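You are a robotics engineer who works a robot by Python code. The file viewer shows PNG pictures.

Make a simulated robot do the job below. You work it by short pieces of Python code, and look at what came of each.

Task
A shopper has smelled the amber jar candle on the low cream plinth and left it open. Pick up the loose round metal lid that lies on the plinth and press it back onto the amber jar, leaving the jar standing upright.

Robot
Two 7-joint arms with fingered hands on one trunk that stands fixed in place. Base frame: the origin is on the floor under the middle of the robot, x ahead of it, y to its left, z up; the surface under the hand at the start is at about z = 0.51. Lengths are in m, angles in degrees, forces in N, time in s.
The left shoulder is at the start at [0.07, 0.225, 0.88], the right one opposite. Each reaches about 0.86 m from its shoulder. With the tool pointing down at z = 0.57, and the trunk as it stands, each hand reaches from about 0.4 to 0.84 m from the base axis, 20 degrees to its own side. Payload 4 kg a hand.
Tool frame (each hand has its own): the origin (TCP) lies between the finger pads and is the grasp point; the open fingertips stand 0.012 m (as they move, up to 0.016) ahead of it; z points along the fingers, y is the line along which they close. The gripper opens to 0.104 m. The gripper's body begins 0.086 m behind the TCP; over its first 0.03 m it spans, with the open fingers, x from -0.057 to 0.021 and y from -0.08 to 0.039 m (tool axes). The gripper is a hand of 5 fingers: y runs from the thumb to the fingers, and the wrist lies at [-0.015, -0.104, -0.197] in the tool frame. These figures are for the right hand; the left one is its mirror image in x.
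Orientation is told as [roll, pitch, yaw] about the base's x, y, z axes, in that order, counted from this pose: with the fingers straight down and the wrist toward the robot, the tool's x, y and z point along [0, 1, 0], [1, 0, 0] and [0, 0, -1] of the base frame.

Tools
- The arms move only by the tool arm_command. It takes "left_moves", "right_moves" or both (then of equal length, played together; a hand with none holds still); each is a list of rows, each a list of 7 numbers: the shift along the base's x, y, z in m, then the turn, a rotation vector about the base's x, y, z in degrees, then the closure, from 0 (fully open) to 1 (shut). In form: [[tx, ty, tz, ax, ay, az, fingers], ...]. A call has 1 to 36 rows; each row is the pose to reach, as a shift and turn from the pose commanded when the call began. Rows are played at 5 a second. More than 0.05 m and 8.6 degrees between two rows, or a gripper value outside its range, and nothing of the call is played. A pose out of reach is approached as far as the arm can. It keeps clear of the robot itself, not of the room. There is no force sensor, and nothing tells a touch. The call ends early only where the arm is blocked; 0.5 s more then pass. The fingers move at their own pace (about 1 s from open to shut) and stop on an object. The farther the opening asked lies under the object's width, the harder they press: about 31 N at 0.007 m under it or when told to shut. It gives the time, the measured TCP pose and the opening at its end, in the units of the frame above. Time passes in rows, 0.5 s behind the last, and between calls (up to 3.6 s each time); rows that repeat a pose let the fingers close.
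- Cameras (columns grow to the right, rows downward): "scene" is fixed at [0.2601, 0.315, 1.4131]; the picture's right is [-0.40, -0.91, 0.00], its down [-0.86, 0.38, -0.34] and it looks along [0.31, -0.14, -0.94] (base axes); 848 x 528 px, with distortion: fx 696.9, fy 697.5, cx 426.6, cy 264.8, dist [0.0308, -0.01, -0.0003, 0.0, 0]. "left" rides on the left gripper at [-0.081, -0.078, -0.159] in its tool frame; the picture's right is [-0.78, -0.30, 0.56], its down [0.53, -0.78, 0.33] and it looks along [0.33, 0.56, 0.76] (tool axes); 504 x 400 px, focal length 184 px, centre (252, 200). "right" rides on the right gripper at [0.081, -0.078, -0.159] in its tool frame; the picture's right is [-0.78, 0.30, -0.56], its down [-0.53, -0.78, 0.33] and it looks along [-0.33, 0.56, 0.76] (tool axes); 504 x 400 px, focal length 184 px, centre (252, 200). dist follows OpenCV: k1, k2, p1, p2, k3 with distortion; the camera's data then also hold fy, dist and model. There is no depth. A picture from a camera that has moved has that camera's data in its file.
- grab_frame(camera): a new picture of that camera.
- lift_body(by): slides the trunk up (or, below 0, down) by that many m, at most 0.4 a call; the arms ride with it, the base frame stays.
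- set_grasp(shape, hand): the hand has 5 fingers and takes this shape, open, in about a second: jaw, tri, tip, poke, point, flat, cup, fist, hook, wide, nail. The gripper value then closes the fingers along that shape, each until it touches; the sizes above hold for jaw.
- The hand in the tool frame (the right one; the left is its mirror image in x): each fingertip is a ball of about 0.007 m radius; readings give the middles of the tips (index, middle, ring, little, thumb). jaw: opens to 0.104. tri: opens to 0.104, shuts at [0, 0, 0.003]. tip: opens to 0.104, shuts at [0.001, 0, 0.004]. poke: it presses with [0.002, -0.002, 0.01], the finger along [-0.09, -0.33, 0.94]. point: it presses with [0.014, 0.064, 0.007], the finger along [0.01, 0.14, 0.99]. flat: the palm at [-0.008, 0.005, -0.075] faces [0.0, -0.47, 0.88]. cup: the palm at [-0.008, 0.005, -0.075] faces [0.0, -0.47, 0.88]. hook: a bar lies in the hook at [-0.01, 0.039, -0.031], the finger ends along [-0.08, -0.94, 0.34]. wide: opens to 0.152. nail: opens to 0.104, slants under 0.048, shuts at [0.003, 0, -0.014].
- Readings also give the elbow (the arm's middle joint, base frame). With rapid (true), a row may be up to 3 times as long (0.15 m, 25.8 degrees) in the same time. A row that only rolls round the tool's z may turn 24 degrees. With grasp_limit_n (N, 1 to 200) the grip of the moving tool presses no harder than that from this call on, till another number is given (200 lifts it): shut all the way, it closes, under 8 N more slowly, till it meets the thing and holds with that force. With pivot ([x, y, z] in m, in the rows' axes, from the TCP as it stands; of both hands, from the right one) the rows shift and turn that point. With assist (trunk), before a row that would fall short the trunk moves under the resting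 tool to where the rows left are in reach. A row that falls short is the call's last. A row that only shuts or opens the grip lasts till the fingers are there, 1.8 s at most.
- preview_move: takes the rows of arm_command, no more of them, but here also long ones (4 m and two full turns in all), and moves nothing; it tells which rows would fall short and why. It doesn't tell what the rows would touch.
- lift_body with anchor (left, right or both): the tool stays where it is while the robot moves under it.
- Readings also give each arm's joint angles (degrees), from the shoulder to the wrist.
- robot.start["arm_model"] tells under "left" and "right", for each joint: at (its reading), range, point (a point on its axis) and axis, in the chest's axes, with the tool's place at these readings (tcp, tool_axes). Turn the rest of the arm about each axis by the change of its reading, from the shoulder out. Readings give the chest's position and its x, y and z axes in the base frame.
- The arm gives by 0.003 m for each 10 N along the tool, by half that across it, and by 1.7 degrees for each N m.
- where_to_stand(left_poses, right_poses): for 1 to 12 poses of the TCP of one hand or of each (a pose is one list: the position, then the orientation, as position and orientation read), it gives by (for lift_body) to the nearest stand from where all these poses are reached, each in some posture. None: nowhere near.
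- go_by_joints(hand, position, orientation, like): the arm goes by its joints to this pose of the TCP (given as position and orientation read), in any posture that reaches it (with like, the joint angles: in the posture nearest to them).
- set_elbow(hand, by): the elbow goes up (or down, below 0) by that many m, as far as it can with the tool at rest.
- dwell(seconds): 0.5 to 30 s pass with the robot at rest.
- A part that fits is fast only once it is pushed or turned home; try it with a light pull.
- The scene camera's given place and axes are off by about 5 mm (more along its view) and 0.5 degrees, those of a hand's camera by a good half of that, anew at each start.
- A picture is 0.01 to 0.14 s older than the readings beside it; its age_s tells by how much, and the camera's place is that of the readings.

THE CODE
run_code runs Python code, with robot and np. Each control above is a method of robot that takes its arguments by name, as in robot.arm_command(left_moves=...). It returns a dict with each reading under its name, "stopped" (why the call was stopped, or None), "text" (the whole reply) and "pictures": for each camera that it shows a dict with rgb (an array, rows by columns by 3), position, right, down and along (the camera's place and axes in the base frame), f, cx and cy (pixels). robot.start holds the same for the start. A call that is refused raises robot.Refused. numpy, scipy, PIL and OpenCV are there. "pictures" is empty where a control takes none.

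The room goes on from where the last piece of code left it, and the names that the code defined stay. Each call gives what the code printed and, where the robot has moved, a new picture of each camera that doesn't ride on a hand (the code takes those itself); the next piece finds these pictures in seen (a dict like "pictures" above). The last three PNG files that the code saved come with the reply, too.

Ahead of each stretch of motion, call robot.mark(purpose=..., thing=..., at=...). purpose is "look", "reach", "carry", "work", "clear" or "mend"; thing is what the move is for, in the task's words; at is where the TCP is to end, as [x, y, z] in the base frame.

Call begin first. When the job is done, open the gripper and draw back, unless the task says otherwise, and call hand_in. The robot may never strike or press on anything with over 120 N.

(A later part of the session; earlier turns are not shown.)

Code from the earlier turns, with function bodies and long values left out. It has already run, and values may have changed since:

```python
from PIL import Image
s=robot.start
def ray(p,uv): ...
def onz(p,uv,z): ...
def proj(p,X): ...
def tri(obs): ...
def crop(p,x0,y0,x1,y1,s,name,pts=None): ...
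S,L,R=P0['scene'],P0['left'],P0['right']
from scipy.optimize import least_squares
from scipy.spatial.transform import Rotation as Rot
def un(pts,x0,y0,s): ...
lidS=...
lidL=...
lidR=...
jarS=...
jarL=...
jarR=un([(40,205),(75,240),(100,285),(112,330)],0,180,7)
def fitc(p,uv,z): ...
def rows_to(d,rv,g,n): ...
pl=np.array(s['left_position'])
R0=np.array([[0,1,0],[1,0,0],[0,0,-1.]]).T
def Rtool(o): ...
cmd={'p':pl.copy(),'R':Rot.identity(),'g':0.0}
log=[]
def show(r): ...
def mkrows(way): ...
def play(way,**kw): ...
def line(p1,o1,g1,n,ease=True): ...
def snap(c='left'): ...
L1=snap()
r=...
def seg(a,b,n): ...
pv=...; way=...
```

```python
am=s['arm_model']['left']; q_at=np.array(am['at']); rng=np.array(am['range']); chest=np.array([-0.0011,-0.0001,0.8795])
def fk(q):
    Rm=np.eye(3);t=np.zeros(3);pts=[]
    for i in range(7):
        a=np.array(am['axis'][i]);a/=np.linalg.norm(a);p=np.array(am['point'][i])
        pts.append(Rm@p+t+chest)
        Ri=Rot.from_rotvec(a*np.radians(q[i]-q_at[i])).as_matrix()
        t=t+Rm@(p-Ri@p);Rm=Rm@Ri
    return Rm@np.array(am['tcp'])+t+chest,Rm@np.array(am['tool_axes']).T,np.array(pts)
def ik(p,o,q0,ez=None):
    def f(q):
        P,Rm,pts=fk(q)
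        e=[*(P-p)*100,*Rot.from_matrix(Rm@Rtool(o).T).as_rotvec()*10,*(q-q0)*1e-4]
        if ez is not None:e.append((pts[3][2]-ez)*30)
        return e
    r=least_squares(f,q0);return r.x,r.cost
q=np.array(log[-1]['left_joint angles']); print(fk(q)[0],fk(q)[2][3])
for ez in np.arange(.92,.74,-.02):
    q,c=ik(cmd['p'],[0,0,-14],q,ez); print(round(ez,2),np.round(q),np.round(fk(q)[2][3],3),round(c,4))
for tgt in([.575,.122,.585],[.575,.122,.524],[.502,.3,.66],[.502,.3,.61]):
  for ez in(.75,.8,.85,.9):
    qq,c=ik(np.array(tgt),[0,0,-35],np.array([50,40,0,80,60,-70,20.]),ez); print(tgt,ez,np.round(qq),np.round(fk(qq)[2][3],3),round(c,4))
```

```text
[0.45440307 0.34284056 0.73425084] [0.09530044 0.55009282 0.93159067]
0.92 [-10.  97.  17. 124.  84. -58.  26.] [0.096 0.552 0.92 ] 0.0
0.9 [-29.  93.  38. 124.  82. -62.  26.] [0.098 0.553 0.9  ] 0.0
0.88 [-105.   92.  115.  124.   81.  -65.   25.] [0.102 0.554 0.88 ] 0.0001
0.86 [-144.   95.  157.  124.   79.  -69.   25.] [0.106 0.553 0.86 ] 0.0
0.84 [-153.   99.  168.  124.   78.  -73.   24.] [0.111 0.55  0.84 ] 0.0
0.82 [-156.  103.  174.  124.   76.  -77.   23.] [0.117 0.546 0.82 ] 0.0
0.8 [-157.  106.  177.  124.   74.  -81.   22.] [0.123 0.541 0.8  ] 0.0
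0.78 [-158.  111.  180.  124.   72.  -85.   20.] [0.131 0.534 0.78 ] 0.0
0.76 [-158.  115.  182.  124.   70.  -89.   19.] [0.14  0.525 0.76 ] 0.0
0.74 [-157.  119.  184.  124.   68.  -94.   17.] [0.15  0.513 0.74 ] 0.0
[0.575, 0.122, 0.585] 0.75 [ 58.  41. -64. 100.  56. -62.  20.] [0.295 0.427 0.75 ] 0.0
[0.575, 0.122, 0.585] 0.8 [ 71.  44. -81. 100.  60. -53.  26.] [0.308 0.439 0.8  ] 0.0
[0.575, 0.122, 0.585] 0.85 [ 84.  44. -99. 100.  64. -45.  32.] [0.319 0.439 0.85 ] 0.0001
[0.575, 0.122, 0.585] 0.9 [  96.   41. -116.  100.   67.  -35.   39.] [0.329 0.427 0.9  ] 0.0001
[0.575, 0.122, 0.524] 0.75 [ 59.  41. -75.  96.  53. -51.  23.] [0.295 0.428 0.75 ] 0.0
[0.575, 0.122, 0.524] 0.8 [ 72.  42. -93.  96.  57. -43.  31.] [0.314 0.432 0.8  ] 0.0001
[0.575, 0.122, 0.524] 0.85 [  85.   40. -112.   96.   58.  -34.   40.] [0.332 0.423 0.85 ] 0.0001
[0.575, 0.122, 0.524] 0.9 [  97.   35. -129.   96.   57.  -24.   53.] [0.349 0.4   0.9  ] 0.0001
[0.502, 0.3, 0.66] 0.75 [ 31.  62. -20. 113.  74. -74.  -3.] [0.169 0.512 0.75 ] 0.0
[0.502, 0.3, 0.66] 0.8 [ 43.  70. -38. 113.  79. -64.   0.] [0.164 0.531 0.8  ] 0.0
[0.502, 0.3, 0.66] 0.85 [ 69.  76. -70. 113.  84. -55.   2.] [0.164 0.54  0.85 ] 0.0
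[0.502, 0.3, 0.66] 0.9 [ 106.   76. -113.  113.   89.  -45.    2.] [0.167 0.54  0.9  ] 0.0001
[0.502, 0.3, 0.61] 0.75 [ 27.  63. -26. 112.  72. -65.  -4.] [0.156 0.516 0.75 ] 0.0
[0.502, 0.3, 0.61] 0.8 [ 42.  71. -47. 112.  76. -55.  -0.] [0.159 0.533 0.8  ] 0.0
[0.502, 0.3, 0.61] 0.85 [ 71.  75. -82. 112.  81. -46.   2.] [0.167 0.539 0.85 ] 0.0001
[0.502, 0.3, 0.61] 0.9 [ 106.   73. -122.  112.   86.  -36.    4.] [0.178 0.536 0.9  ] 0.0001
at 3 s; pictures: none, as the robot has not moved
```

```python
qa=np.array(log[-1]['left_joint angles'])
jarc=np.array([.502,.30])
tips=np.array(log[-1]['left_fingertips'])
for zt,yaw in((.60,-35),(.62,-35),(.62,-25)):
 for ez in(.72,.76,.80):
    qb,c=ik(np.array([.575,.122,zt]),[0,0,yaw],np.array([50,40,-50,90,60,-70,20.]),ez)
    print(zt,yaw,ez,np.round(qb,1))
    for t in np.linspace(0,1,9):
        P,Rm,pts=fk(qa+(qb-qa)*t); T=tips@Rm.T+P
        dj=np.min(np.hypot(np.maximum(np.linalg.norm(T[:,:2]-jarc,axis=1)-.06,0),np.maximum(T[:,2]-.612,0)))
        cam=P+Rm@np.array([-.081,-.078,-.159])
        print('   ',np.round(P,3),np.round(Rot.from_matrix(Rm@R0.T).as_euler('xyz',degrees=True)),'jar clr',round(dj,3),'cam',np.round(cam,2))
```

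```text
0.6 -35 0.72 [ 51.6  37.2 -52.  101.   52.8 -70.3  14.9]
    [0.454 0.343 0.734] [ -0.   0. -14.] jar clr 0.128 cam [0.36 0.28 0.89]
    [0.464 0.365 0.713] [ -3.  -1. -10.] jar clr 0.108 cam [0.37 0.31 0.87]
    [0.474 0.37  0.685] [-5. -1. -9.] jar clr 0.082 cam [0.38 0.32 0.85]
    [0.489 0.358 0.656] [-8. -1. -9.] jar clr 0.054 cam [0.4  0.31 0.82]
    [0.506 0.33  0.63 ] [ -9.  -1. -12.] jar clr 0.03 cam [0.42 0.29 0.8 ]
    [0.526 0.289 0.61 ] [-10.  -0. -16.] jar clr 0.003 cam [0.44 0.26 0.78]
    [0.545 0.237 0.598] [ -8.  -0. -21.] jar clr 0.0 cam [0.45 0.21 0.77]
    [0.562 0.18  0.595] [ -5.  -0. -28.] jar clr 0.025 cam [0.46 0.16 0.76]
    [0.575 0.122 0.6  ] [ -0.   0. -35.] jar clr 0.077 cam [0.46 0.1  0.76]
0.6 -35 0.76 [ 60.6  41.5 -65.  101.   57.3 -63.1  20.4]
    [0.454 0.343 0.734] [ -0.   0. -14.] jar clr 0.128 cam [0.36 0.28 0.89]
    [0.463 0.363 0.712] [ -3.  -1. -10.] jar clr 0.107 cam [0.37 0.31 0.87]
    [0.475 0.365 0.685] [-7. -1. -8.] jar clr 0.081 cam [0.39 0.32 0.85]
    [0.49  0.35  0.657] [-10.  -1.  -9.] jar clr 0.054 cam [0.4  0.31 0.83]
    [0.508 0.319 0.632] [-11.  -1. -11.] jar clr 0.027 cam [0.42 0.29 0.8 ]
    [0.527 0.275 0.613] [-12.  -1. -16.] jar clr 0.006 cam [0.44 0.25 0.78]
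    [0.545 0.225 0.602] [-10.  -1. -21.] jar clr 0.0 cam [0.45 0.21 0.77]
    [0.561 0.172 0.598] [ -6.  -1. -28.] jar clr 0.034 cam [0.46 0.15 0.76]
    [0.575 0.122 0.6  ] [ -0.   0. -35.] jar clr 0.077 cam [0.46 0.1  0.76]
0.6 -35 0.8 [ 70.6  43.9 -78.6 101.   61.1 -56.1  25.2]
    [0.454 0.343 0.734] [ -0.   0. -14.] jar clr 0.128 cam [0.36 0.28 0.89]
    [0.463 0.36  0.711] [ -4.  -1. -10.] jar clr 0.107 cam [0.37 0.31 0.87]
    [0.475 0.359 0.684] [-9. -1. -8.] jar clr 0.08 cam [0.39 0.31 0.85]
    [0.491 0.339 0.656] [-12.  -1.  -8.] jar clr 0.052 cam [0.4  0.31 0.83]
    [0.51  0.304 0.633] [-14.  -1. -11.] jar clr 0.025 cam [0.42 0.28 0.8 ]
    [0.529 0.258 0.615] [-14.  -1. -16.] jar clr 0.007 cam [0.44 0.24 0.79]
    [0.546 0.208 0.605] [-12.  -1. -22.] jar clr 0.008 cam [0.45 0.2  0.78]
    [0.561 0.161 0.6  ] [ -7.  -1. -28.] jar clr 0.044 cam [0.46 0.15 0.77]
    [0.575 0.122 0.6  ] [ -0.   0. -35.] jar clr 0.077 cam [0.46 0.1  0.76]
0.62 -35 0.72 [ 51.9  36.1 -48.8 101.8  53.2 -74.1  14.3]
    [0.454 0.343 0.734] [ -0.   0. -14.] jar clr 0.128 cam [0.36 0.28 0.89]
    [0.463 0.365 0.714] [ -3.  -1. -11.] jar clr 0.11 cam [0.37 0.31 0.88]
    [0.474 0.37  0.689] [-5. -1. -9.] jar clr 0.086 cam [0.38 0.32 0.85]
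    [0.488 0.358 0.662] [-7. -1. -9.] jar clr 0.059 cam [0.4  0.31 0.83]
    [0.506 0.33  0.638] [ -9.  -1. -12.] jar clr 0.037 cam [0.42 0.29 0.81]
    [0.526 0.289 0.621] [ -9.  -0. -16.] jar clr 0.014 cam [0.43 0.26 0.79]
    [0.545 0.238 0.612] [ -8.  -0. -21.] jar clr 0.005 cam [0.45 0.21 0.78]
    [0.562 0.181 0.612] [ -5.  -0. -28.] jar clr 0.025 cam [0.46 0.16 0.78]
    [0.575 0.122 0.62 ] [ -0.  -0. -35.] jar clr 0.078 cam [0.46 0.1  0.78]
0.62 -35 0.76 [ 60.6  40.9 -61.5 101.8  58.1 -66.8  19.6]
    [0.454 0.343 0.734] [ -0.   0. -14.] jar clr 0.128 cam [0.36 0.28 0.89]
    [0.463 0.362 0.714] [ -3.  -1. -10.] jar clr 0.109 cam [0.37 0.31 0.88]
    [0.474 0.365 0.689] [-7. -1. -9.] jar clr 0.085 cam [0.38 0.32 0.85]
    [0.489 0.35  0.663] [-9. -1. -9.] jar clr 0.06 cam [0.4  0.31 0.83]
    [0.507 0.319 0.64 ] [-11.  -1. -11.] jar clr 0.036 cam [0.42 0.29 0.81]
    [0.527 0.276 0.624] [-11.  -1. -16.] jar clr 0.017 cam [0.44 0.25 0.8 ]
    [0.545 0.226 0.616] [-10.  -1. -21.] jar clr 0.008 cam [0.45 0.21 0.79]
    [0.562 0.173 0.615] [ -6.  -1. -28.] jar clr 0.033 cam [0.46 0.15 0.78]
    [0.575 0.122 0.62 ] [ -0.   0. -35.] jar clr 0.078 cam [0.46 0.1  0.78]
0.62 -35 0.8 [ 70.3  43.8 -74.9 101.8  62.2 -59.7  24.1]
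    [0.454 0.343 0.734] [ -0.   0. -14.] jar clr 0.128 cam [0.36 0.28 0.89]
    [0.463 0.36  0.713] [ -4.  -1. -10.] jar clr 0.109 cam [0.37 0.31 0.88]
    [0.475 0.359 0.688] [-8. -1. -8.] jar clr 0.084 cam [0.39 0.31 0.86]
    [0.49  0.34  0.663] [-12.  -1.  -9.] jar clr 0.059 cam [0.4  0.31 0.83]
    [0.509 0.305 0.642] [-14.  -1. -11.] jar clr 0.034 cam [0.42 0.28 0.81]
    [0.528 0.261 0.627] [-14.  -1. -16.] jar clr 0.019 cam [0.44 0.24 0.8 ]
    [0.546 0.211 0.619] [-12.  -1. -22.] jar clr 0.012 cam [0.45 0.2  0.79]
    [0.561 0.163 0.617] [ -7.  -1. -28.] jar clr 0.043 cam [0.46 0.15 0.78]
    [0.575 0.122 0.62 ] [ -0.   0. -35.] jar clr 0.078 cam [0.46 0.1  0.78]
0.62 -25 0.72 [ 52.2  35.7 -50.6 104.2  46.1 -76.9  27. ]
    [0.454 0.343 0.734] [ -0.   0. -14.] jar clr 0.128 cam [0.36 0.28 0.89]
    [0.462 0.365 0.713] [-3. -1. -9.] jar clr 0.108 cam [0.37 0.31 0.87]
    [0.473 0.37  0.686] [-5. -1. -7.] jar clr 0.082 cam [0.39 0.31 0.85]
    [0.487 0.358 0.658] [-8. -0. -6.] jar clr 0.055 cam [0.4  0.31 0.83]
    [0.504 0.33  0.634] [-9.  0. -7.] jar clr 0.032 cam [0.42 0.29 0.8 ]
    [0.524 0.288 0.617] [ -9.   1. -10.] jar clr 0.011 cam [0.44 0.25 0.79]
    [0.544 0.237 0.609] [ -8.   1. -14.] jar clr 0.003 cam [0.46 0.2  0.78]
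    [0.561 0.18  0.61 ] [ -5.   1. -19.] jar clr 0.036 cam [0.47 0.14 0.78]
    [0.575 0.122 0.62 ] [ -0.   0. -25.] jar clr 0.089 cam [0.47 0.08 0.78]
0.62 -25 0.76 [ 61.   40.2 -63.  104.2  50.7 -70.3  33.1]
    [0.454 0.343 0.734] [ -0.   0. -14.] jar clr 0.128 cam [0.36 0.28 0.89]
    [0.462 0.363 0.713] [-3. -1. -9.] jar clr 0.108 cam [0.37 0.31 0.88]
    [0.473 0.365 0.686] [-7. -1. -6.] jar clr 0.082 cam [0.39 0.31 0.85]
    [0.487 0.35  0.659] [-10.  -0.  -6.] jar clr 0.055 cam [0.4  0.3  0.83]
    [0.505 0.319 0.636] [-11.   1.  -7.] jar clr 0.033 cam [0.42 0.28 0.81]
    [0.525 0.276 0.62 ] [-12.   1. -10.] jar clr 0.015 cam [0.44 0.24 0.79]
    [0.544 0.226 0.613] [-10.   1. -14.] jar clr 0.008 cam [0.46 0.19 0.78]
    [0.561 0.173 0.613] [ -6.   1. -20.] jar clr 0.043 cam [0.47 0.14 0.78]
    [0.575 0.122 0.62 ] [ -0.   0. -25.] jar clr 0.089 cam [0.47 0.08 0.78]
0.62 -25 0.8 [ 70.7  42.9 -75.9 104.2  54.5 -63.8  38.5]
    [0.454 0.343 0.734] [ -0.   0. -14.] jar clr 0.128 cam [0.36 0.28 0.89]
    [0.462 0.361 0.712] [-4. -1. -9.] jar clr 0.107 cam [0.37 0.3  0.88]
    [0.473 0.36  0.686] [-8. -1. -6.] jar clr 0.081 cam [0.39 0.31 0.85]
    [0.489 0.34  0.659] [-12.  -0.  -5.] jar clr 0.054 cam [0.41 0.3  0.83]
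    [0.507 0.305 0.638] [-14.   0.  -7.] jar clr 0.033 cam [0.43 0.27 0.81]
    [0.527 0.26  0.623] [-14.   1. -10.] jar clr 0.018 cam [0.45 0.23 0.8 ]
    [0.544 0.21  0.616] [-12.   1. -15.] jar clr 0.018 cam [0.46 0.19 0.79]
    [0.56  0.163 0.615] [ -7.   0. -20.] jar clr 0.053 cam [0.47 0.13 0.78]
    [0.575 0.122 0.62 ] [ -0.   0. -25.] jar clr 0.089 cam [0.47 0.08 0.78]
at 3 s; pictures: none, as the robot has not moved
```

```python
tg=np.array([.525,.235,.70]); og=[0,0,-25]
qb,c=ik(tg,og,np.array([50,50,-50,100,60,-70,20.]),.82); print(np.round(qb,1),c)
clr=[]
for t in np.linspace(0,1,9):
    P,Rm,pts=fk(qa+(qb-qa)*t); T=tips@Rm.T+P
    dj=np.min(np.hypot(np.maximum(np.linalg.norm(T[:,:2]-jarc,axis=1)-.06,0),np.maximum(T[:,2]-.612,0))); clr.append(dj)
    print('   ',np.round(P,3),np.round(Rot.from_matrix(Rm@R0.T).as_euler('xyz',degrees=True)),'jar clr',round(dj,3))
if min(clr)>.06:
    r=robot.go_by_joints(hand='left',position=tg.tolist(),orientation=og,like=np.round(qb,1).tolist()); show(r); log.append(r)
    cmd.update(p=tg.copy(),R=Rot.from_euler('xyz',og,degrees=True))
    L2=snap()
    Image.fromarray(L2['rgb']).resize((1260,1000),Image.LANCZOS).save('l.png')
    for yaw in(-25,-35):
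        o=[0,0,yaw]
        way=line([.575,.122,.585],o,0.16,6)
        way+=seg(way[-1],([.575,.122,.524],o,.16),3)
        way+=seg(way[-1],([.57,.135,.64],o,.16),4)
        way+=seg(way[-1],([.502,.30,.66],o,.16),6)
        way+=seg(way[-1],([.502,.30,.60],o,.16),3)
        pv=robot.preview_move(left_moves=mkrows(way)); print(yaw,pv['text'].split('\n')[0])
```

```text
[ 65.6  62.2 -57.  115.8  69.2 -71.   25.3] 4.0188999821333026e-06
    [0.454 0.343 0.734] [ -0.   0. -14.] jar clr 0.128
    [0.456 0.356 0.726] [ -2.  -0. -11.] jar clr 0.12
    [0.46  0.359 0.716] [ -4.  -1. -10.] jar clr 0.11
    [0.467 0.352 0.706] [ -6.  -1. -10.] jar clr 0.1
    [0.477 0.336 0.697] [ -7.  -1. -11.] jar clr 0.091
    [0.489 0.315 0.692] [ -7.  -1. -14.] jar clr 0.086
    [0.501 0.289 0.691] [ -6.  -1. -17.] jar clr 0.084
    [0.513 0.261 0.694] [ -4.  -1. -21.] jar clr 0.086
    [0.525 0.235 0.7  ] [ -0.   0. -25.] jar clr 0.094
stopped None t 5.8 pos [0.5239, 0.2347, 0.7006] ori [0.0, -0.1, -25.0] w 0.1375
 tips [[-0.0059, 0.0742, -0.0077], [0.011, 0.0754, -0.0074], [0.0282, 0.0761, -0.0101], [0.0449, 0.0729, -0.0305], [-0.0002, -0.0757, -0.0078]] 
 joints [64.9, 62.1, -56.2, 115.9, 69.0, -71.3, 25.2] elbow [0.2273, 0.5079, 0.8208] chest [-0.0012, -0.0001, 0.8795]
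-25 every row is in reach
-35 every row is in reach
at 6 s; pictures: scene, l.png
```

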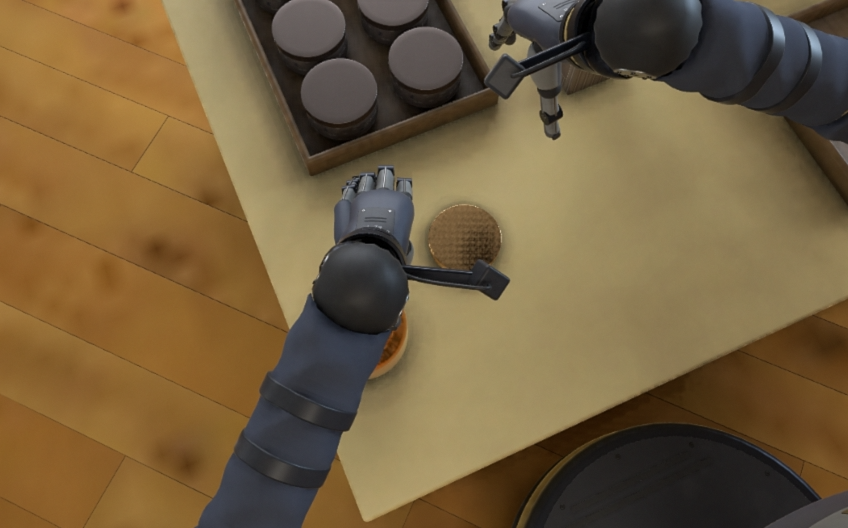

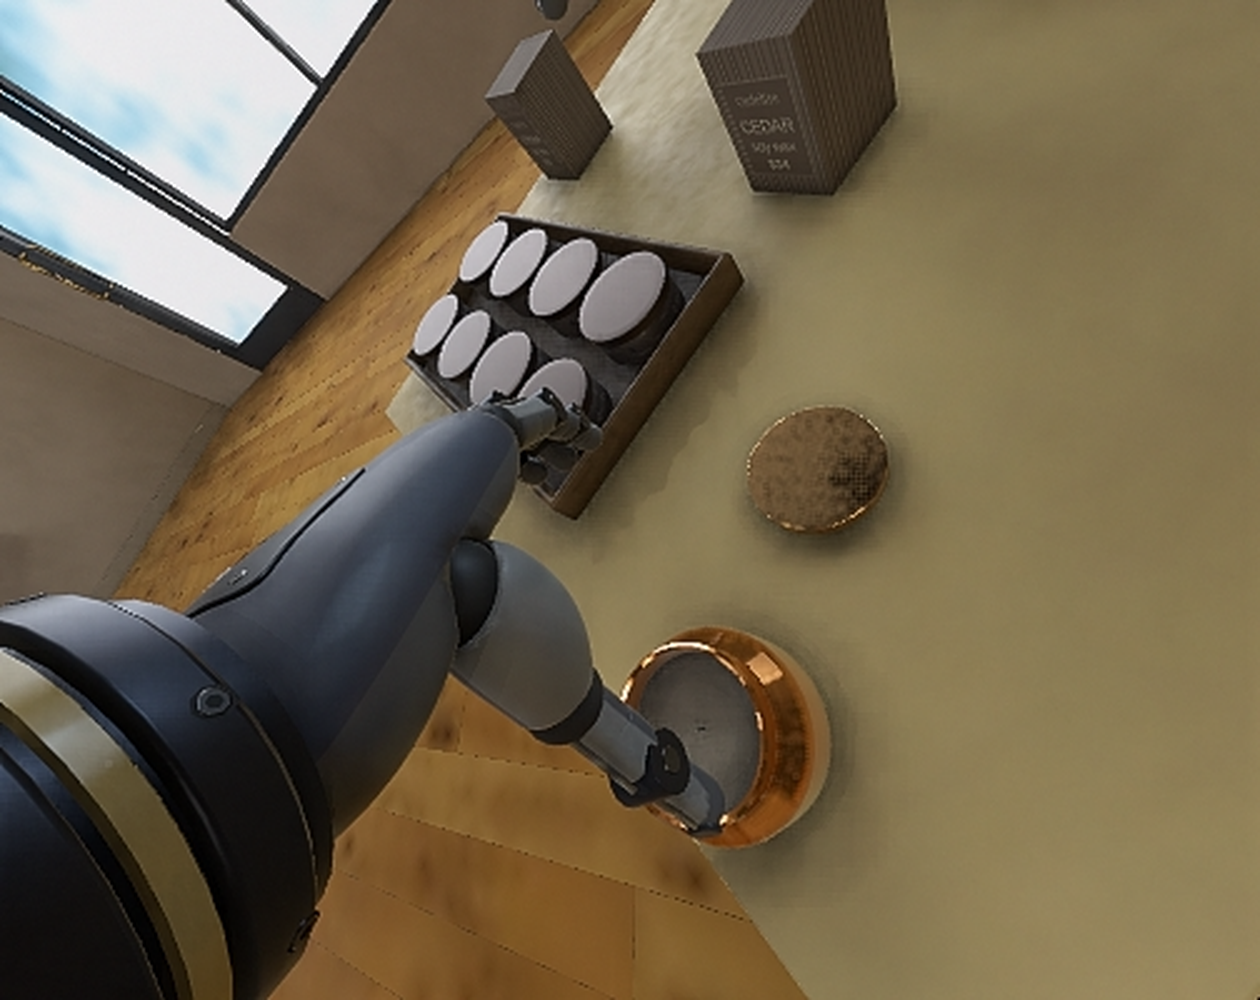

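```python
YAW=-30
r=play(line([.575,.122,.575],[0,0,YAW],0.16,6))
L3=snap(); R3=snap('right')
Image.fromarray(L3['rgb']).resize((1260,1000),Image.LANCZOS).save('l.png')
Image.fromarray(R3['rgb']).resize((1008,800),Image.LANCZOS).save('r.png')
```

```text
stopped None t 7.4 pos [0.5757, 0.121, 0.5736] ori [-0.1, 0.2, -30.0] w 0.1285
 tips [[-0.0057, 0.07, -0.0054], [0.0101, 0.0712, -0.0025], [0.0273, 0.0719, -0.0077], [0.0432, 0.0677, -0.0282], [-0.0001, -0.0712, -0.0052]] 
 joints [58.2, 40.7, -66.7, 100.9, 51.0, -62.1, 27.5] elbow [0.2955, 0.4267, 0.7484] chest [-0.0011, -0.0001, 0.8799]
at 7 s; pictures: scene, l.png, r.png
```

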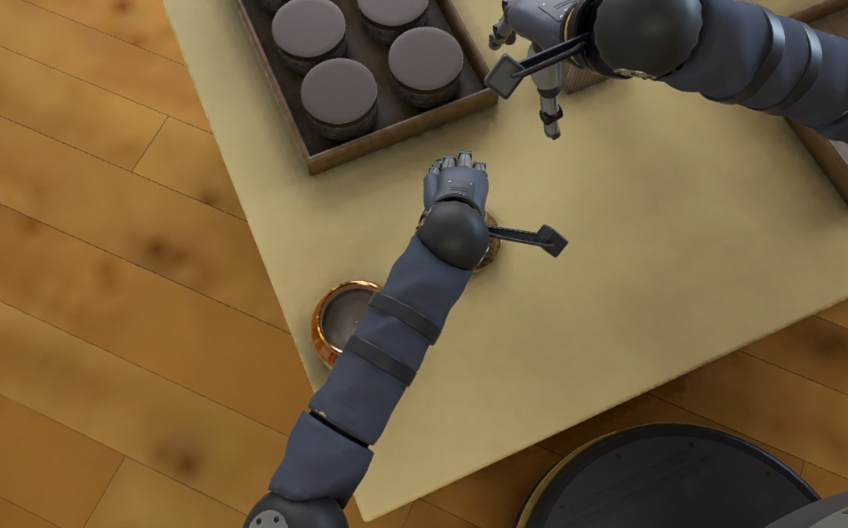

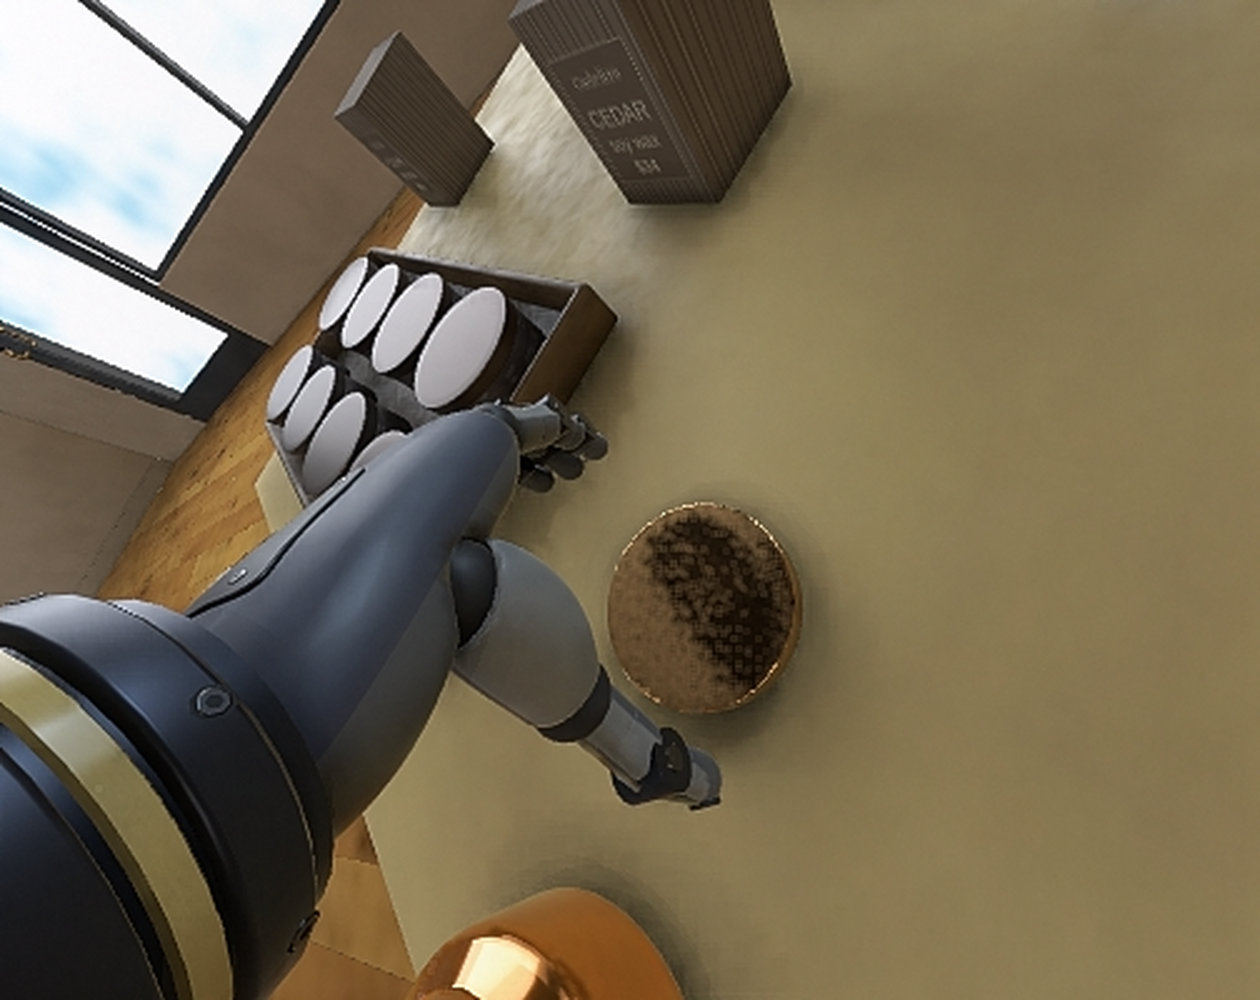

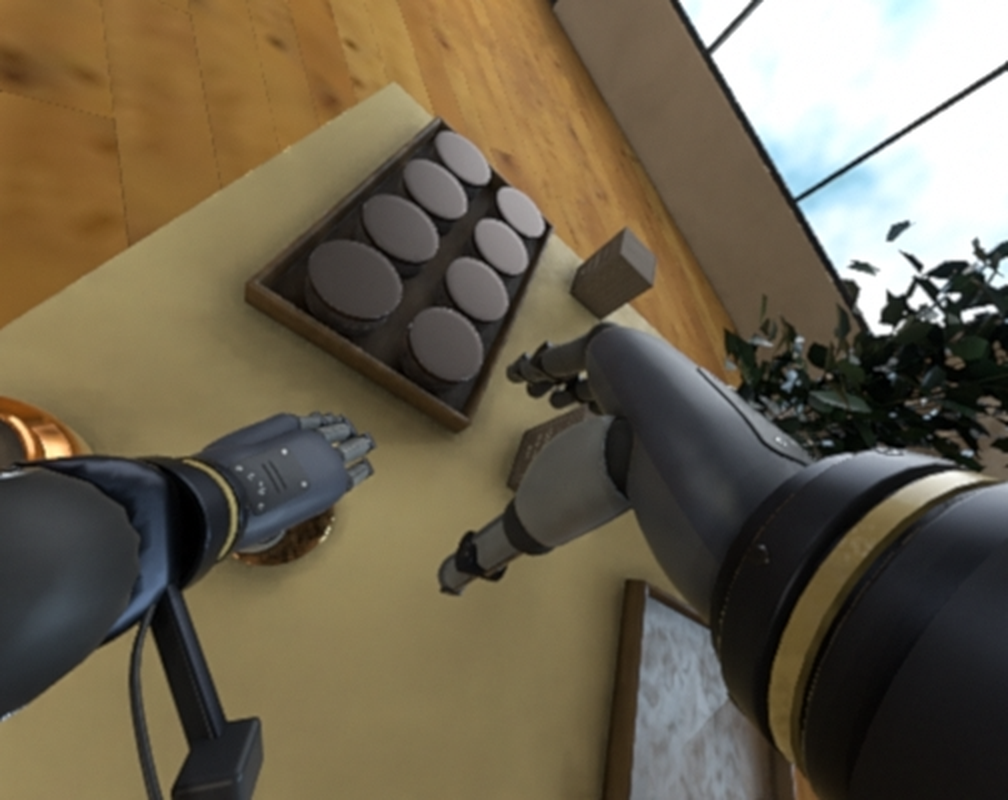

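```python
crop(L3,230,190,335,295,11,'a.png')
a=crop(L1,265,170,365,270,10,None); b=crop(L2,240,245,340,345,10,None)
Image.fromarray(np.hstack([a,b])).save('b.png')
a=crop(L1,320,105,395,180,12,None); b=crop(L2,290,150,365,225,12,None)
Image.fromarray(np.hstack([a,b])).save('c.png')
```

```text
at 7 s; pictures: a.png, b.png, c.png
```

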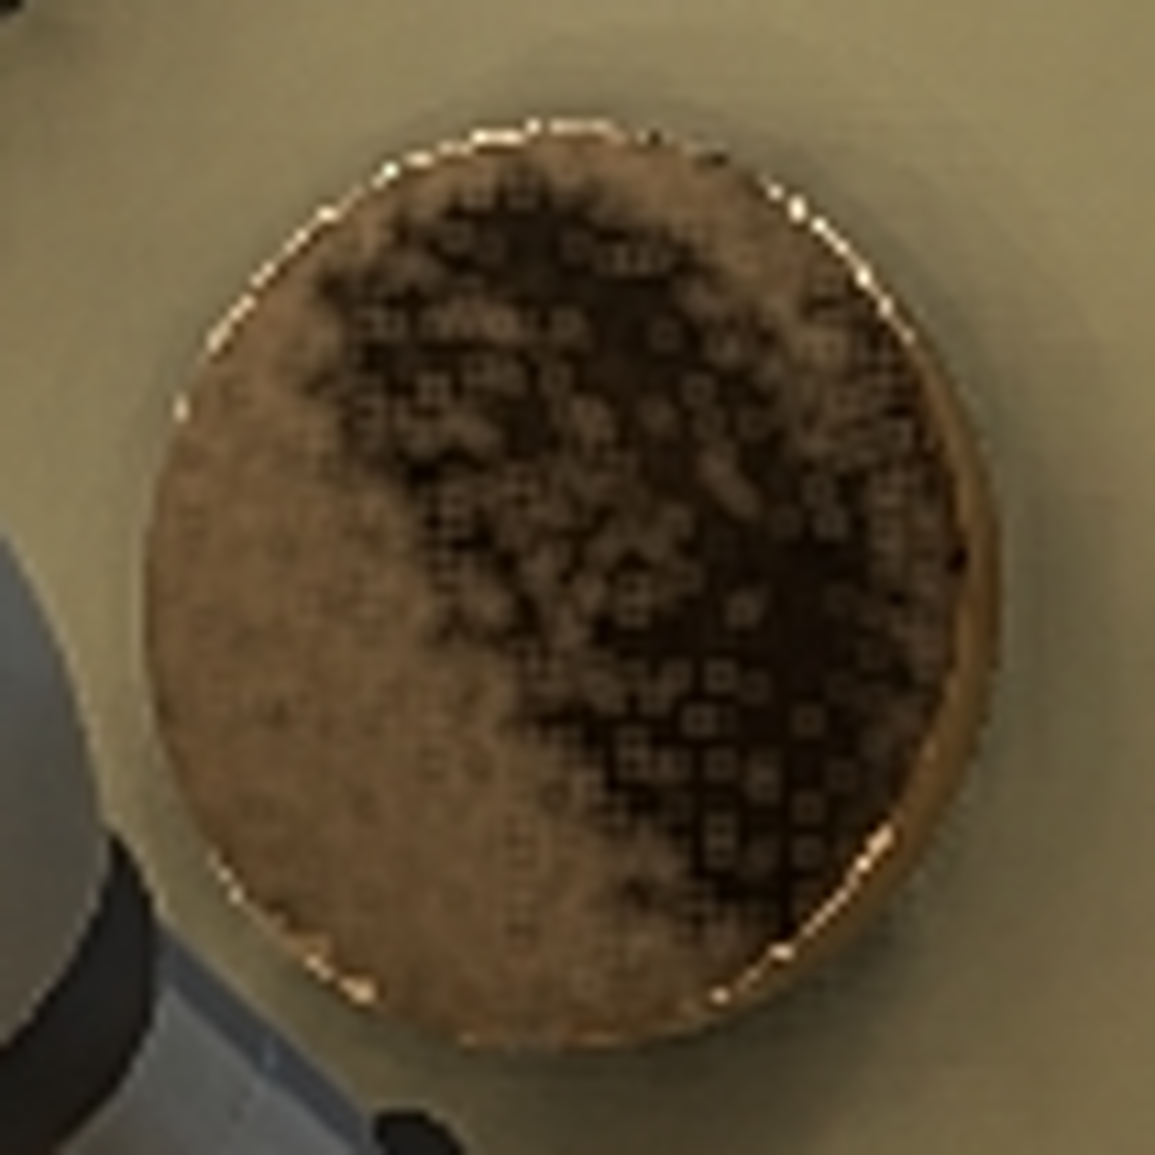

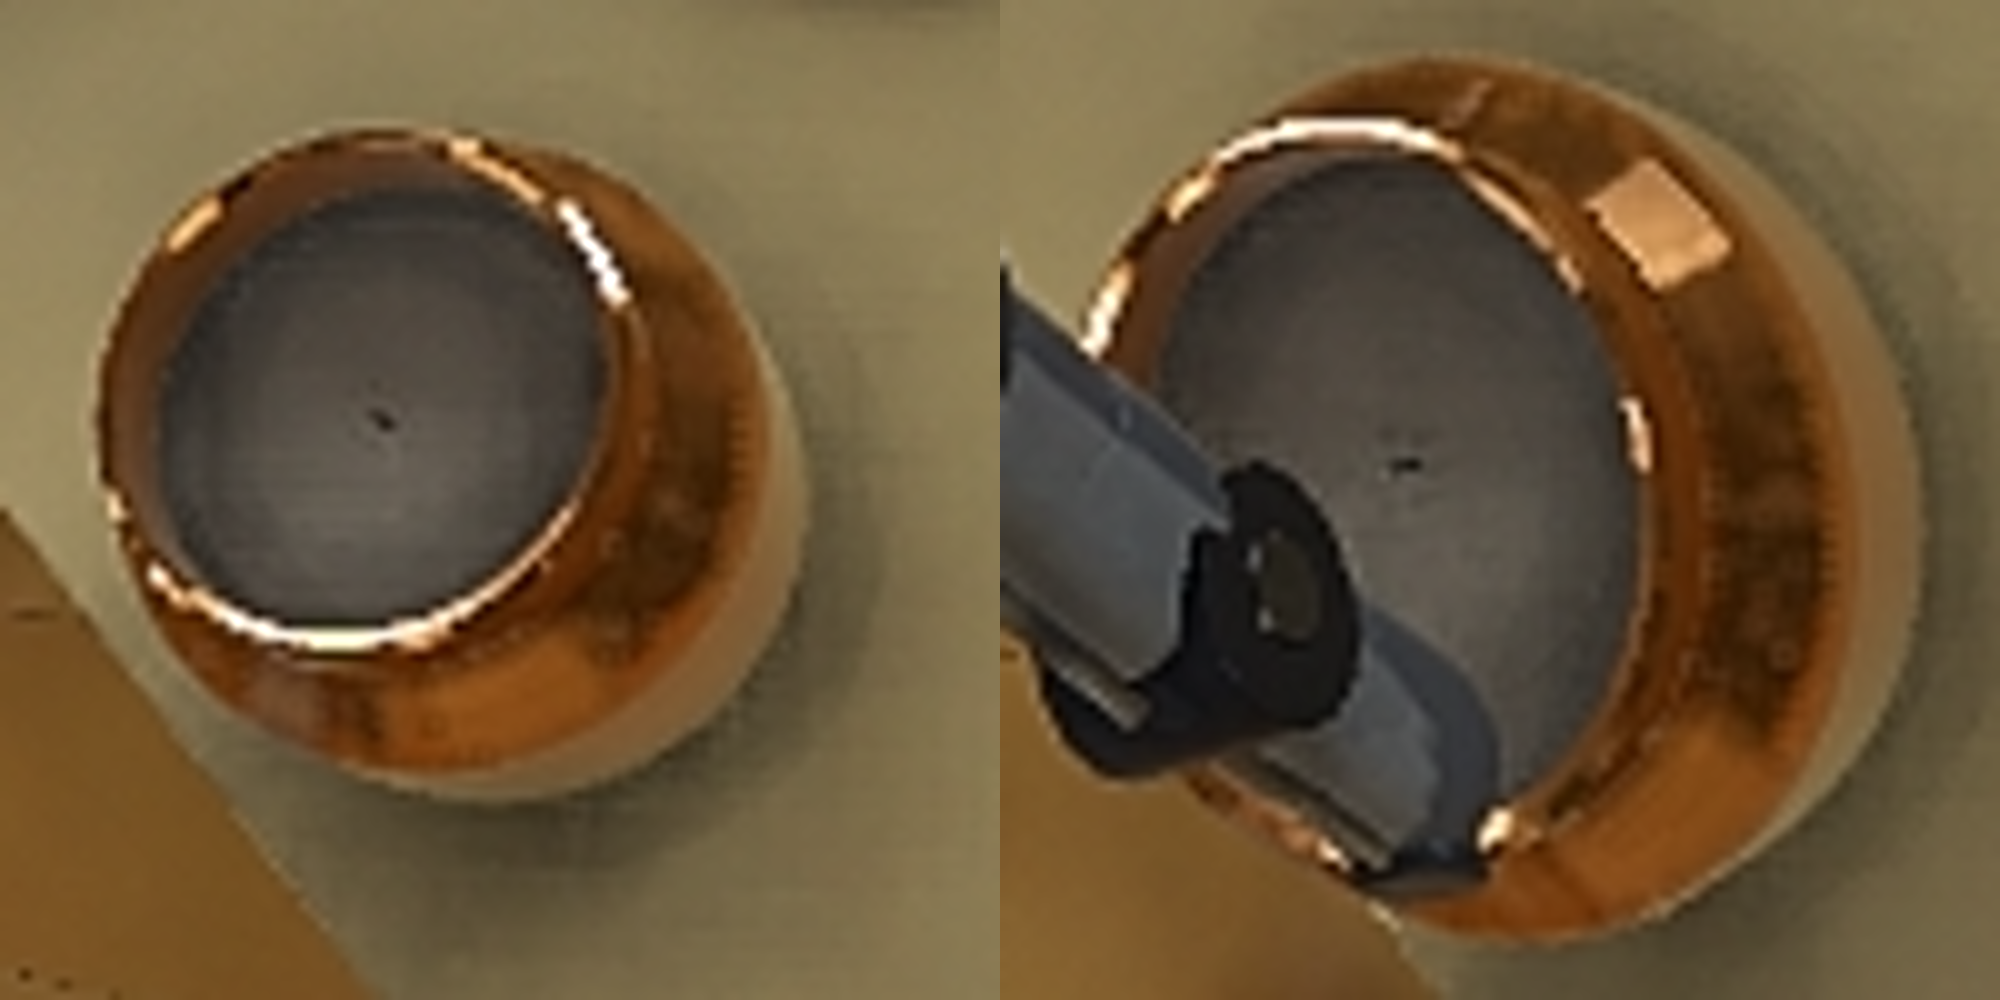

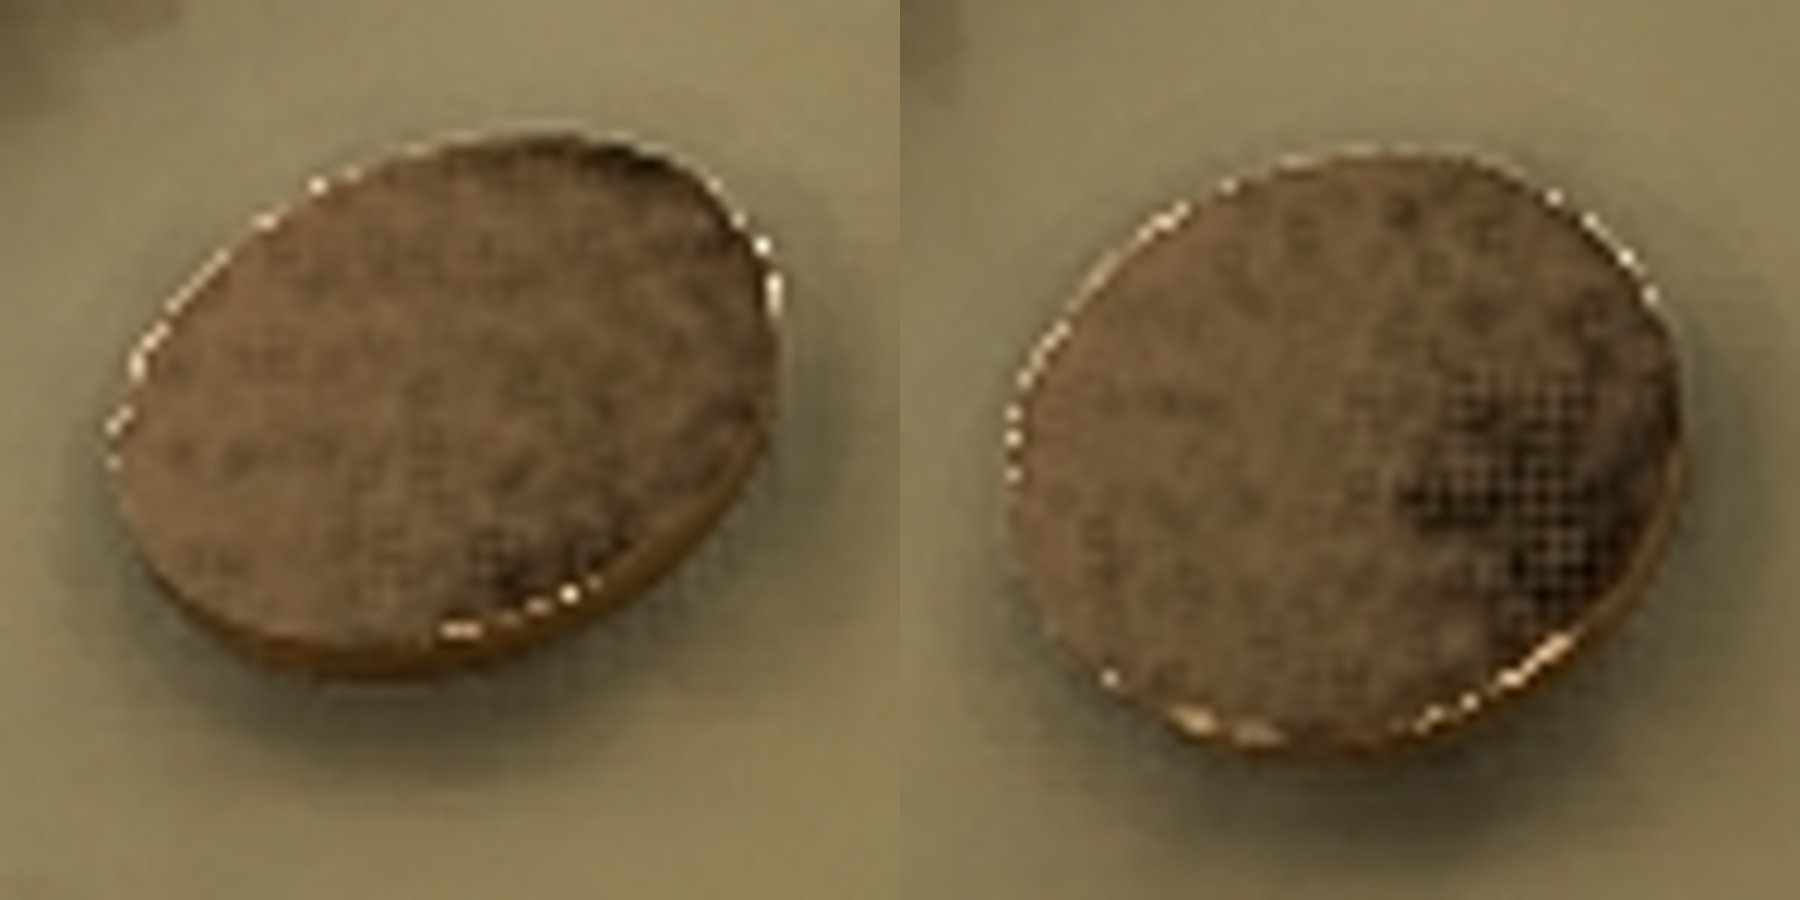

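```python
lid3=un([(180,408),(215,342),(245,303),(290,250),(327,213),(388,172),(420,158),(490,137),(570,126),(797,207),(862,272),(900,325),(958,557),(928,755),(878,843),(832,905),(783,951),(720,995),(600,1039),(480,1040),(362,990),(320,962),(230,885),(150,600)],230,190,11)
lid1=un([(114,428),(138,365),(175,303),(222,258),(268,221),(318,185),(420,149),(715,186),(738,220),(762,245),(774,290),(594,582),(570,594),(538,606),(460,630),(114,462)],320,105,12)
lid2=un([(x-900,y) for x,y in[(1013,437),(1025,378),(1060,330),(1100,275),(1165,222),(1230,186),(1300,161),(1400,150),(1554,197),(1590,220),(1626,257),(1650,293),(1555,648),(1512,678),(1470,702),(1435,714),(1255,733),(1195,718),(1110,678)]],290,150,12)
jar1=un([(195,225),(380,140),(465,148),(525,185),(570,213),(612,288),(632,350),(565,515),(510,580),(430,630),(340,640),(250,622),(160,578),(115,505),(108,400)],265,170,10)
jar2=un([(x-1000,y) for x,y in[(1098,335),(1118,280),(1190,198),(1240,150),(1310,130),(1380,130),(1440,145),(1510,205),(1568,270),(1633,410),(1642,455),(1650,600),(1590,755),(1497,828),(1330,850)]],240,245,10)
U=lambda x,y,sc:un([(x,y)],0,0,sc)[0]
views={'L0':(L,'l'),'L1':(L1,'l'),'L2':(L2,'l'),'L3':(L3,'l'),'S':(S,'s'),'R':(R,'r')}
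feat={'NL':{'L0':U(644,229,2),'L1':U(652,389,2.5),'L2':U(575,520,2.5),'S':(311,175),'R':U(245,299,2)},
'NR':{'L0':U(857,69,2),'L1':U(850,175,2.5),'L2':U(745,282,2.5),'L3':U(617,319,2.5),'S':(497,104),'R':U(458,432,2)},
'B1':{'L1':U(875,84,2.5),'L2':U(752,191,2.5),'L3':U(630,203,2.5),'S':(567,94)},
'B2':{'L1':U(958,89,2.5),'L2':U(832,194,2.5),'L3':U(720,203,2.5)},
'B3':{'L2':U(897,104,2.5),'L3':U(791,84,2.5)},
'PC':{'L0':U(792,562,2),'L1':U(934,904,2.5),'S':(366,521)},
'PF':{'L0':U(491,143,2),'L1':U(471,292,2.5),'L2':U(386,412,2.5),'L3':U(256,485,2.5),'R':U(395,83,2)},
'wick':{'L0':un([(322,737)],325,70,8)[0],'L1':un([(381,420)],265,170,10)[0],'L2':un([(405,464)],240,245,10)[0],'S':un([(386,713)],280,180,5)[0]}}
circ={'lid':{'L0':lidL,'L1':lid1,'L2':lid2,'L3':lid3,'S':lidS,'R':lidR},'jar':{'L0':jarL,'L1':jar1,'L2':jar2,'S':jarS,'R':jarR}}
def adj(p,e):
    M=np.c_[p['right'],p['down'],p['along']]
    u,_,vt=np.linalg.svd(M);M=u@vt
    M2=M@Rot.from_rotvec(e[3:6]).as_matrix()
    q=dict(p);q.update(position=p['position']+M@e[:3],right=M2[:,0],down=M2[:,1],along=M2[:,2])
    if 'dist' not in p:q.update(cx=p['cx']-.5,cy=p['cy']-.5)
    return q
th=np.linspace(0,2*np.pi,361)
def cres(p,c,uv,n=None):
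    P=np.c_[c[0]+c[3]*np.cos(th),c[1]+c[3]*np.sin(th),np.full_like(th,c[2])]
    if n is not None: P[:,2]+=n[0]*(P[:,0]-c[0])+n[1]*(P[:,1]-c[1])
    Q=proj(p,P);d=np.linalg.norm(uv[:,None]-Q[None,:-1],axis=2);i=d.argmin(1)
    t=Q[(i+1)%360]-Q[(i-1)%360];t/=np.linalg.norm(t,axis=1,keepdims=True);w=uv-Q[i]
    return t[:,0]*w[:,1]-t[:,1]*w[:,0]
def bundle():
    fn=list(feat);vn=list(views)
    x0=np.r_[np.zeros(18),np.zeros(6*len(vn)),[.575,.122,.532,.049],[.502,.3,.61,.044],np.concatenate([tri([(views[v][0],np.array(uv)) for v,uv in feat[k].items()])[0] for k in fn]),.51]
    def unpack(x):
        E={'l':x[:6],'s':x[6:12],'r':x[12:18]};N=x[18:18+6*len(vn)].reshape(-1,6);k=18+6*len(vn)
        cams={v:adj(views[v][0],E[views[v][1]]+N[i]) for i,v in enumerate(vn)}
        return E,N,cams,{'lid':x[k:k+4],'jar':x[k+4:k+8]},dict(zip(fn,x[k+8:-1].reshape(-1,3))),x[-1]
    def f(x):
        E,N,cams,C,F,zt=unpack(x);e=[]
        sh=np.r_[[.002]*3,[np.radians(.25)]*3]
        e+=[E['l']/sh,E['r']/sh,E['s']/np.r_[.004,.004,.007,[np.radians(.4)]*3],(N/np.r_[[.0004]*3,[np.radians(.08)]*3]).ravel()]
        for k in circ:
            for v,uv in circ[k].items(): e.append(cres(cams[v],C[k],uv)/(.5 if k=='lid' else .9))
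        for k in fn:
            for v,uv in feat[k].items(): e.append((proj(cams[v],F[k])[0]-uv)/(.6 if k!='PF' and k!='PC' else 1.))
            if k!='wick':e.append([(F[k][2]-zt)/.0015])
        e.append((F['wick'][:2]-C['jar'][:2])/.0007)
        return np.concatenate(e)
    r=least_squares(f,x0,loss='soft_l1',x_scale=.001);sd=np.sqrt(np.diag(np.linalg.inv(r.jac.T@r.jac)))
    return unpack(r.x),r,sd
(E,N,cams,C,F,zt),res,sd=bundle()
np.set_printoptions(suppress=True,precision=4,linewidth=150)
print('rms',np.sqrt(np.mean(res.fun**2)))
for k in E:print(k,E[k][:3],np.degrees(E[k][3:]))
print(C,zt);print(F);print(sd[18+36:18+36+8],sd[-1])
for k in circ:
    for v,uv in circ[k].items():print(k,v,fitc(cams[v],uv,C[k][2]))
bot3=un([(975,450),(997,550),(998,620),(985,710),(950,800),(900,875),(830,950)],230,190,11)
for z in np.arange(.526,.512,-.002):print(round(z,3),np.linalg.norm(onz(cams['L3'],bot3,z)[:,:2]-C['lid'][:2],axis=1))
```

```text
rms 5.1494717328362025
l [-0.0007  0.0005  0.0038] [-0.0847  0.0827  0.189 ]
s [-0.0006 -0.0016  0.0033] [ 0.1467 -0.047  -0.0256]
r [ 0.0012  0.0023 -0.0027] [-0.0534 -0.0209 -0.3583]
{'lid': array([0.5769, 0.1192, 0.5234, 0.0499]), 'jar': array([0.5091, 0.2997, 0.6005, 0.0451])} 0.5120617382842139
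{'NL': array([0.7584, 0.2785, 0.5123]), 'NR': array([ 0.7573, -0.0185,  0.5114]), 'B1': array([ 0.8159, -0.1169,  0.5148]), 'B2': array([ 0.7265, -0.121 ,  0.5118]), 'B3': array([ 0.726 , -0.2186,  0.512 ]), 'PC': array([0.2952, 0.382 , 0.5116]), 'PF': array([1.3122, 0.3798, 0.5119]), 'wick': array([0.5089, 0.3004, 0.5788])}
[0.0027 0.0018 0.0035 0.0002 0.0026 0.0018 0.0035 0.0003] 0.004124881899067833
lid L0 (array([0.5767, 0.1193, 0.05  ]), np.float64(0.0005))
lid L1 (array([0.5769, 0.1193, 0.0501]), np.float64(0.0004))
lid L2 (array([0.5769, 0.119 , 0.0497]), np.float64(0.0004))
lid L3 (array([0.5769, 0.1191, 0.0498]), np.float64(0.0003))
lid S (array([0.5774, 0.1193, 0.0498]), np.float64(0.0006))
lid R (array([0.5768, 0.1193, 0.0497]), np.float64(0.0003))
jar L0 (array([0.509 , 0.2995, 0.0449]), np.float64(0.0006))
jar L1 (array([0.509 , 0.2994, 0.0451]), np.float64(0.001))
jar L2 (array([0.5091, 0.3001, 0.0449]), np.float64(0.0007))
jar S (array([0.5088, 0.2996, 0.0452]), np.float64(0.0005))
jar R (array([0.503 , 0.3023, 0.0517]), np.float64(0.0))
0.526 [0.053  0.0539 0.0542 0.0545 0.0542 0.0536 0.0531]
0.524 [0.0526 0.0534 0.0537 0.0539 0.0537 0.0531 0.0527]
0.522 [0.0521 0.0529 0.0532 0.0534 0.0531 0.0526 0.0522]
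0.52 [0.0517 0.0524 0.0526 0.0528 0.0526 0.0521 0.0518]
0.518 [0.0513 0.0519 0.0521 0.0523 0.052  0.0516 0.0514]
0.516 [0.0508 0.0514 0.0515 0.0517 0.0515 0.0511 0.051 ]
0.514 [0.0504 0.0509 0.051  0.0512 0.051  0.0506 0.0505]
0.512 [0.05   0.0504 0.0505 0.0506 0.0504 0.0501 0.0501]
at 7 s; pictures: none, as the robot has not moved
```

```python
feat['B2']['S']=feat['B1'].pop('S')
(E,N,cams,C,F,zt),res,sd=bundle()
print('rms',np.sqrt(np.mean(res.fun**2)))
for k in E:print(k,E[k][:3],np.degrees(E[k][3:]))
print(C,zt);print(F);print(sd[18+36:18+36+8],sd[-1])
for k in feat: print(k,{v:np.round(proj(cams[v],F[k])[0]-uv,1).tolist() for v,uv in feat[k].items()})
def tipsbase(r,h='left'):
    return np.array(r[h+'_fingertips'])@Rtool(r[h+'_orientation']).T+np.array(r[h+'_position'])
def ballpts(p,X,rad=.007):
    v=X-p['position'];v/=np.linalg.norm(v);a=np.cross(v,[0,0,1.]);a/=np.linalg.norm(a);b=np.cross(v,a)
    t=np.linspace(0,2*np.pi,40)[:,None];return proj(p,X+rad*(np.cos(t)*a+np.sin(t)*b))
r3=log[-1];T=tipsbase(r3)
pts=[(ballpts(adj(L3,np.zeros(6)),X),(255,0,0)) for X in T]+[(ballpts(adj(L3,E['l']),X),(0,255,0)) for X in T]
a=crop(L3,200,150,260,210,14,None,pts);b=crop(L3,240,275,300,335,14,None,pts)
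Image.fromarray(np.hstack([a,b])).save('a.png')
```

```text
rms 0.5328126156263179
l [-0.001   0.0008  0.0043] [-0.0808  0.1023  0.1061]
s [-0.0003 -0.0022  0.0028] [ 0.1136 -0.0882  0.1413]
r [ 0.0011  0.0023 -0.0024] [-0.0588 -0.0107 -0.286 ]
{'lid': array([0.5773, 0.1194, 0.5231, 0.0499]), 'jar': array([0.5096, 0.3   , 0.5998, 0.0452])} 0.5095888162457248
{'NL': array([0.7601, 0.2787, 0.5103]), 'NR': array([ 0.7585, -0.019 ,  0.5099]), 'B1': array([ 0.8281, -0.1221,  0.5096]), 'B2': array([ 0.7305, -0.1235,  0.5091]), 'B3': array([ 0.7294, -0.2217,  0.5096]), 'PC': array([0.2953, 0.3828, 0.5092]), 'PF': array([1.3172, 0.3814, 0.5095]), 'wick': array([0.5094, 0.3007, 0.5781])}
[0.0027 0.0018 0.0035 0.0002 0.0026 0.0019 0.0034 0.0003] 0.004004314777966729
NL {'L0': [0.0, 0.0], 'L1': [-0.3, 0.0], 'L2': [0.3, -0.3], 'S': [-0.4, 0.2], 'R': [0.3, 0.3]}
NR {'L0': [-0.9, -0.0], 'L1': [0.3, -0.2], 'L2': [-0.1, -0.4], 'L3': [0.6, -0.0], 'S': [-0.3, -0.2], 'R': [-0.5, 0.7]}
B1 {'L1': [-0.2, -0.3], 'L2': [0.3, -0.2], 'L3': [-0.0, 0.4]}
B2 {'L1': [-0.1, 0.2], 'L2': [0.1, 0.1], 'L3': [-0.5, -0.5], 'S': [0.2, 0.2]}
B3 {'L2': [-0.2, 0.1], 'L3': [0.1, -0.1]}
PC {'L0': [2.1, 0.0], 'L1': [-0.4, 0.6], 'S': [-0.4, -0.6]}
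PF {'L0': [0.5, -1.1], 'L1': [-0.3, 0.1], 'L2': [0.5, 0.1], 'L3': [0.3, -0.0], 'R': [-0.4, -0.7]}
wick {'L0': [-0.1, -0.1], 'L1': [0.2, 0.0], 'L2': [-0.0, -0.2], 'S': [0.3, -0.2]}
at 7 s; pictures: a.png
```

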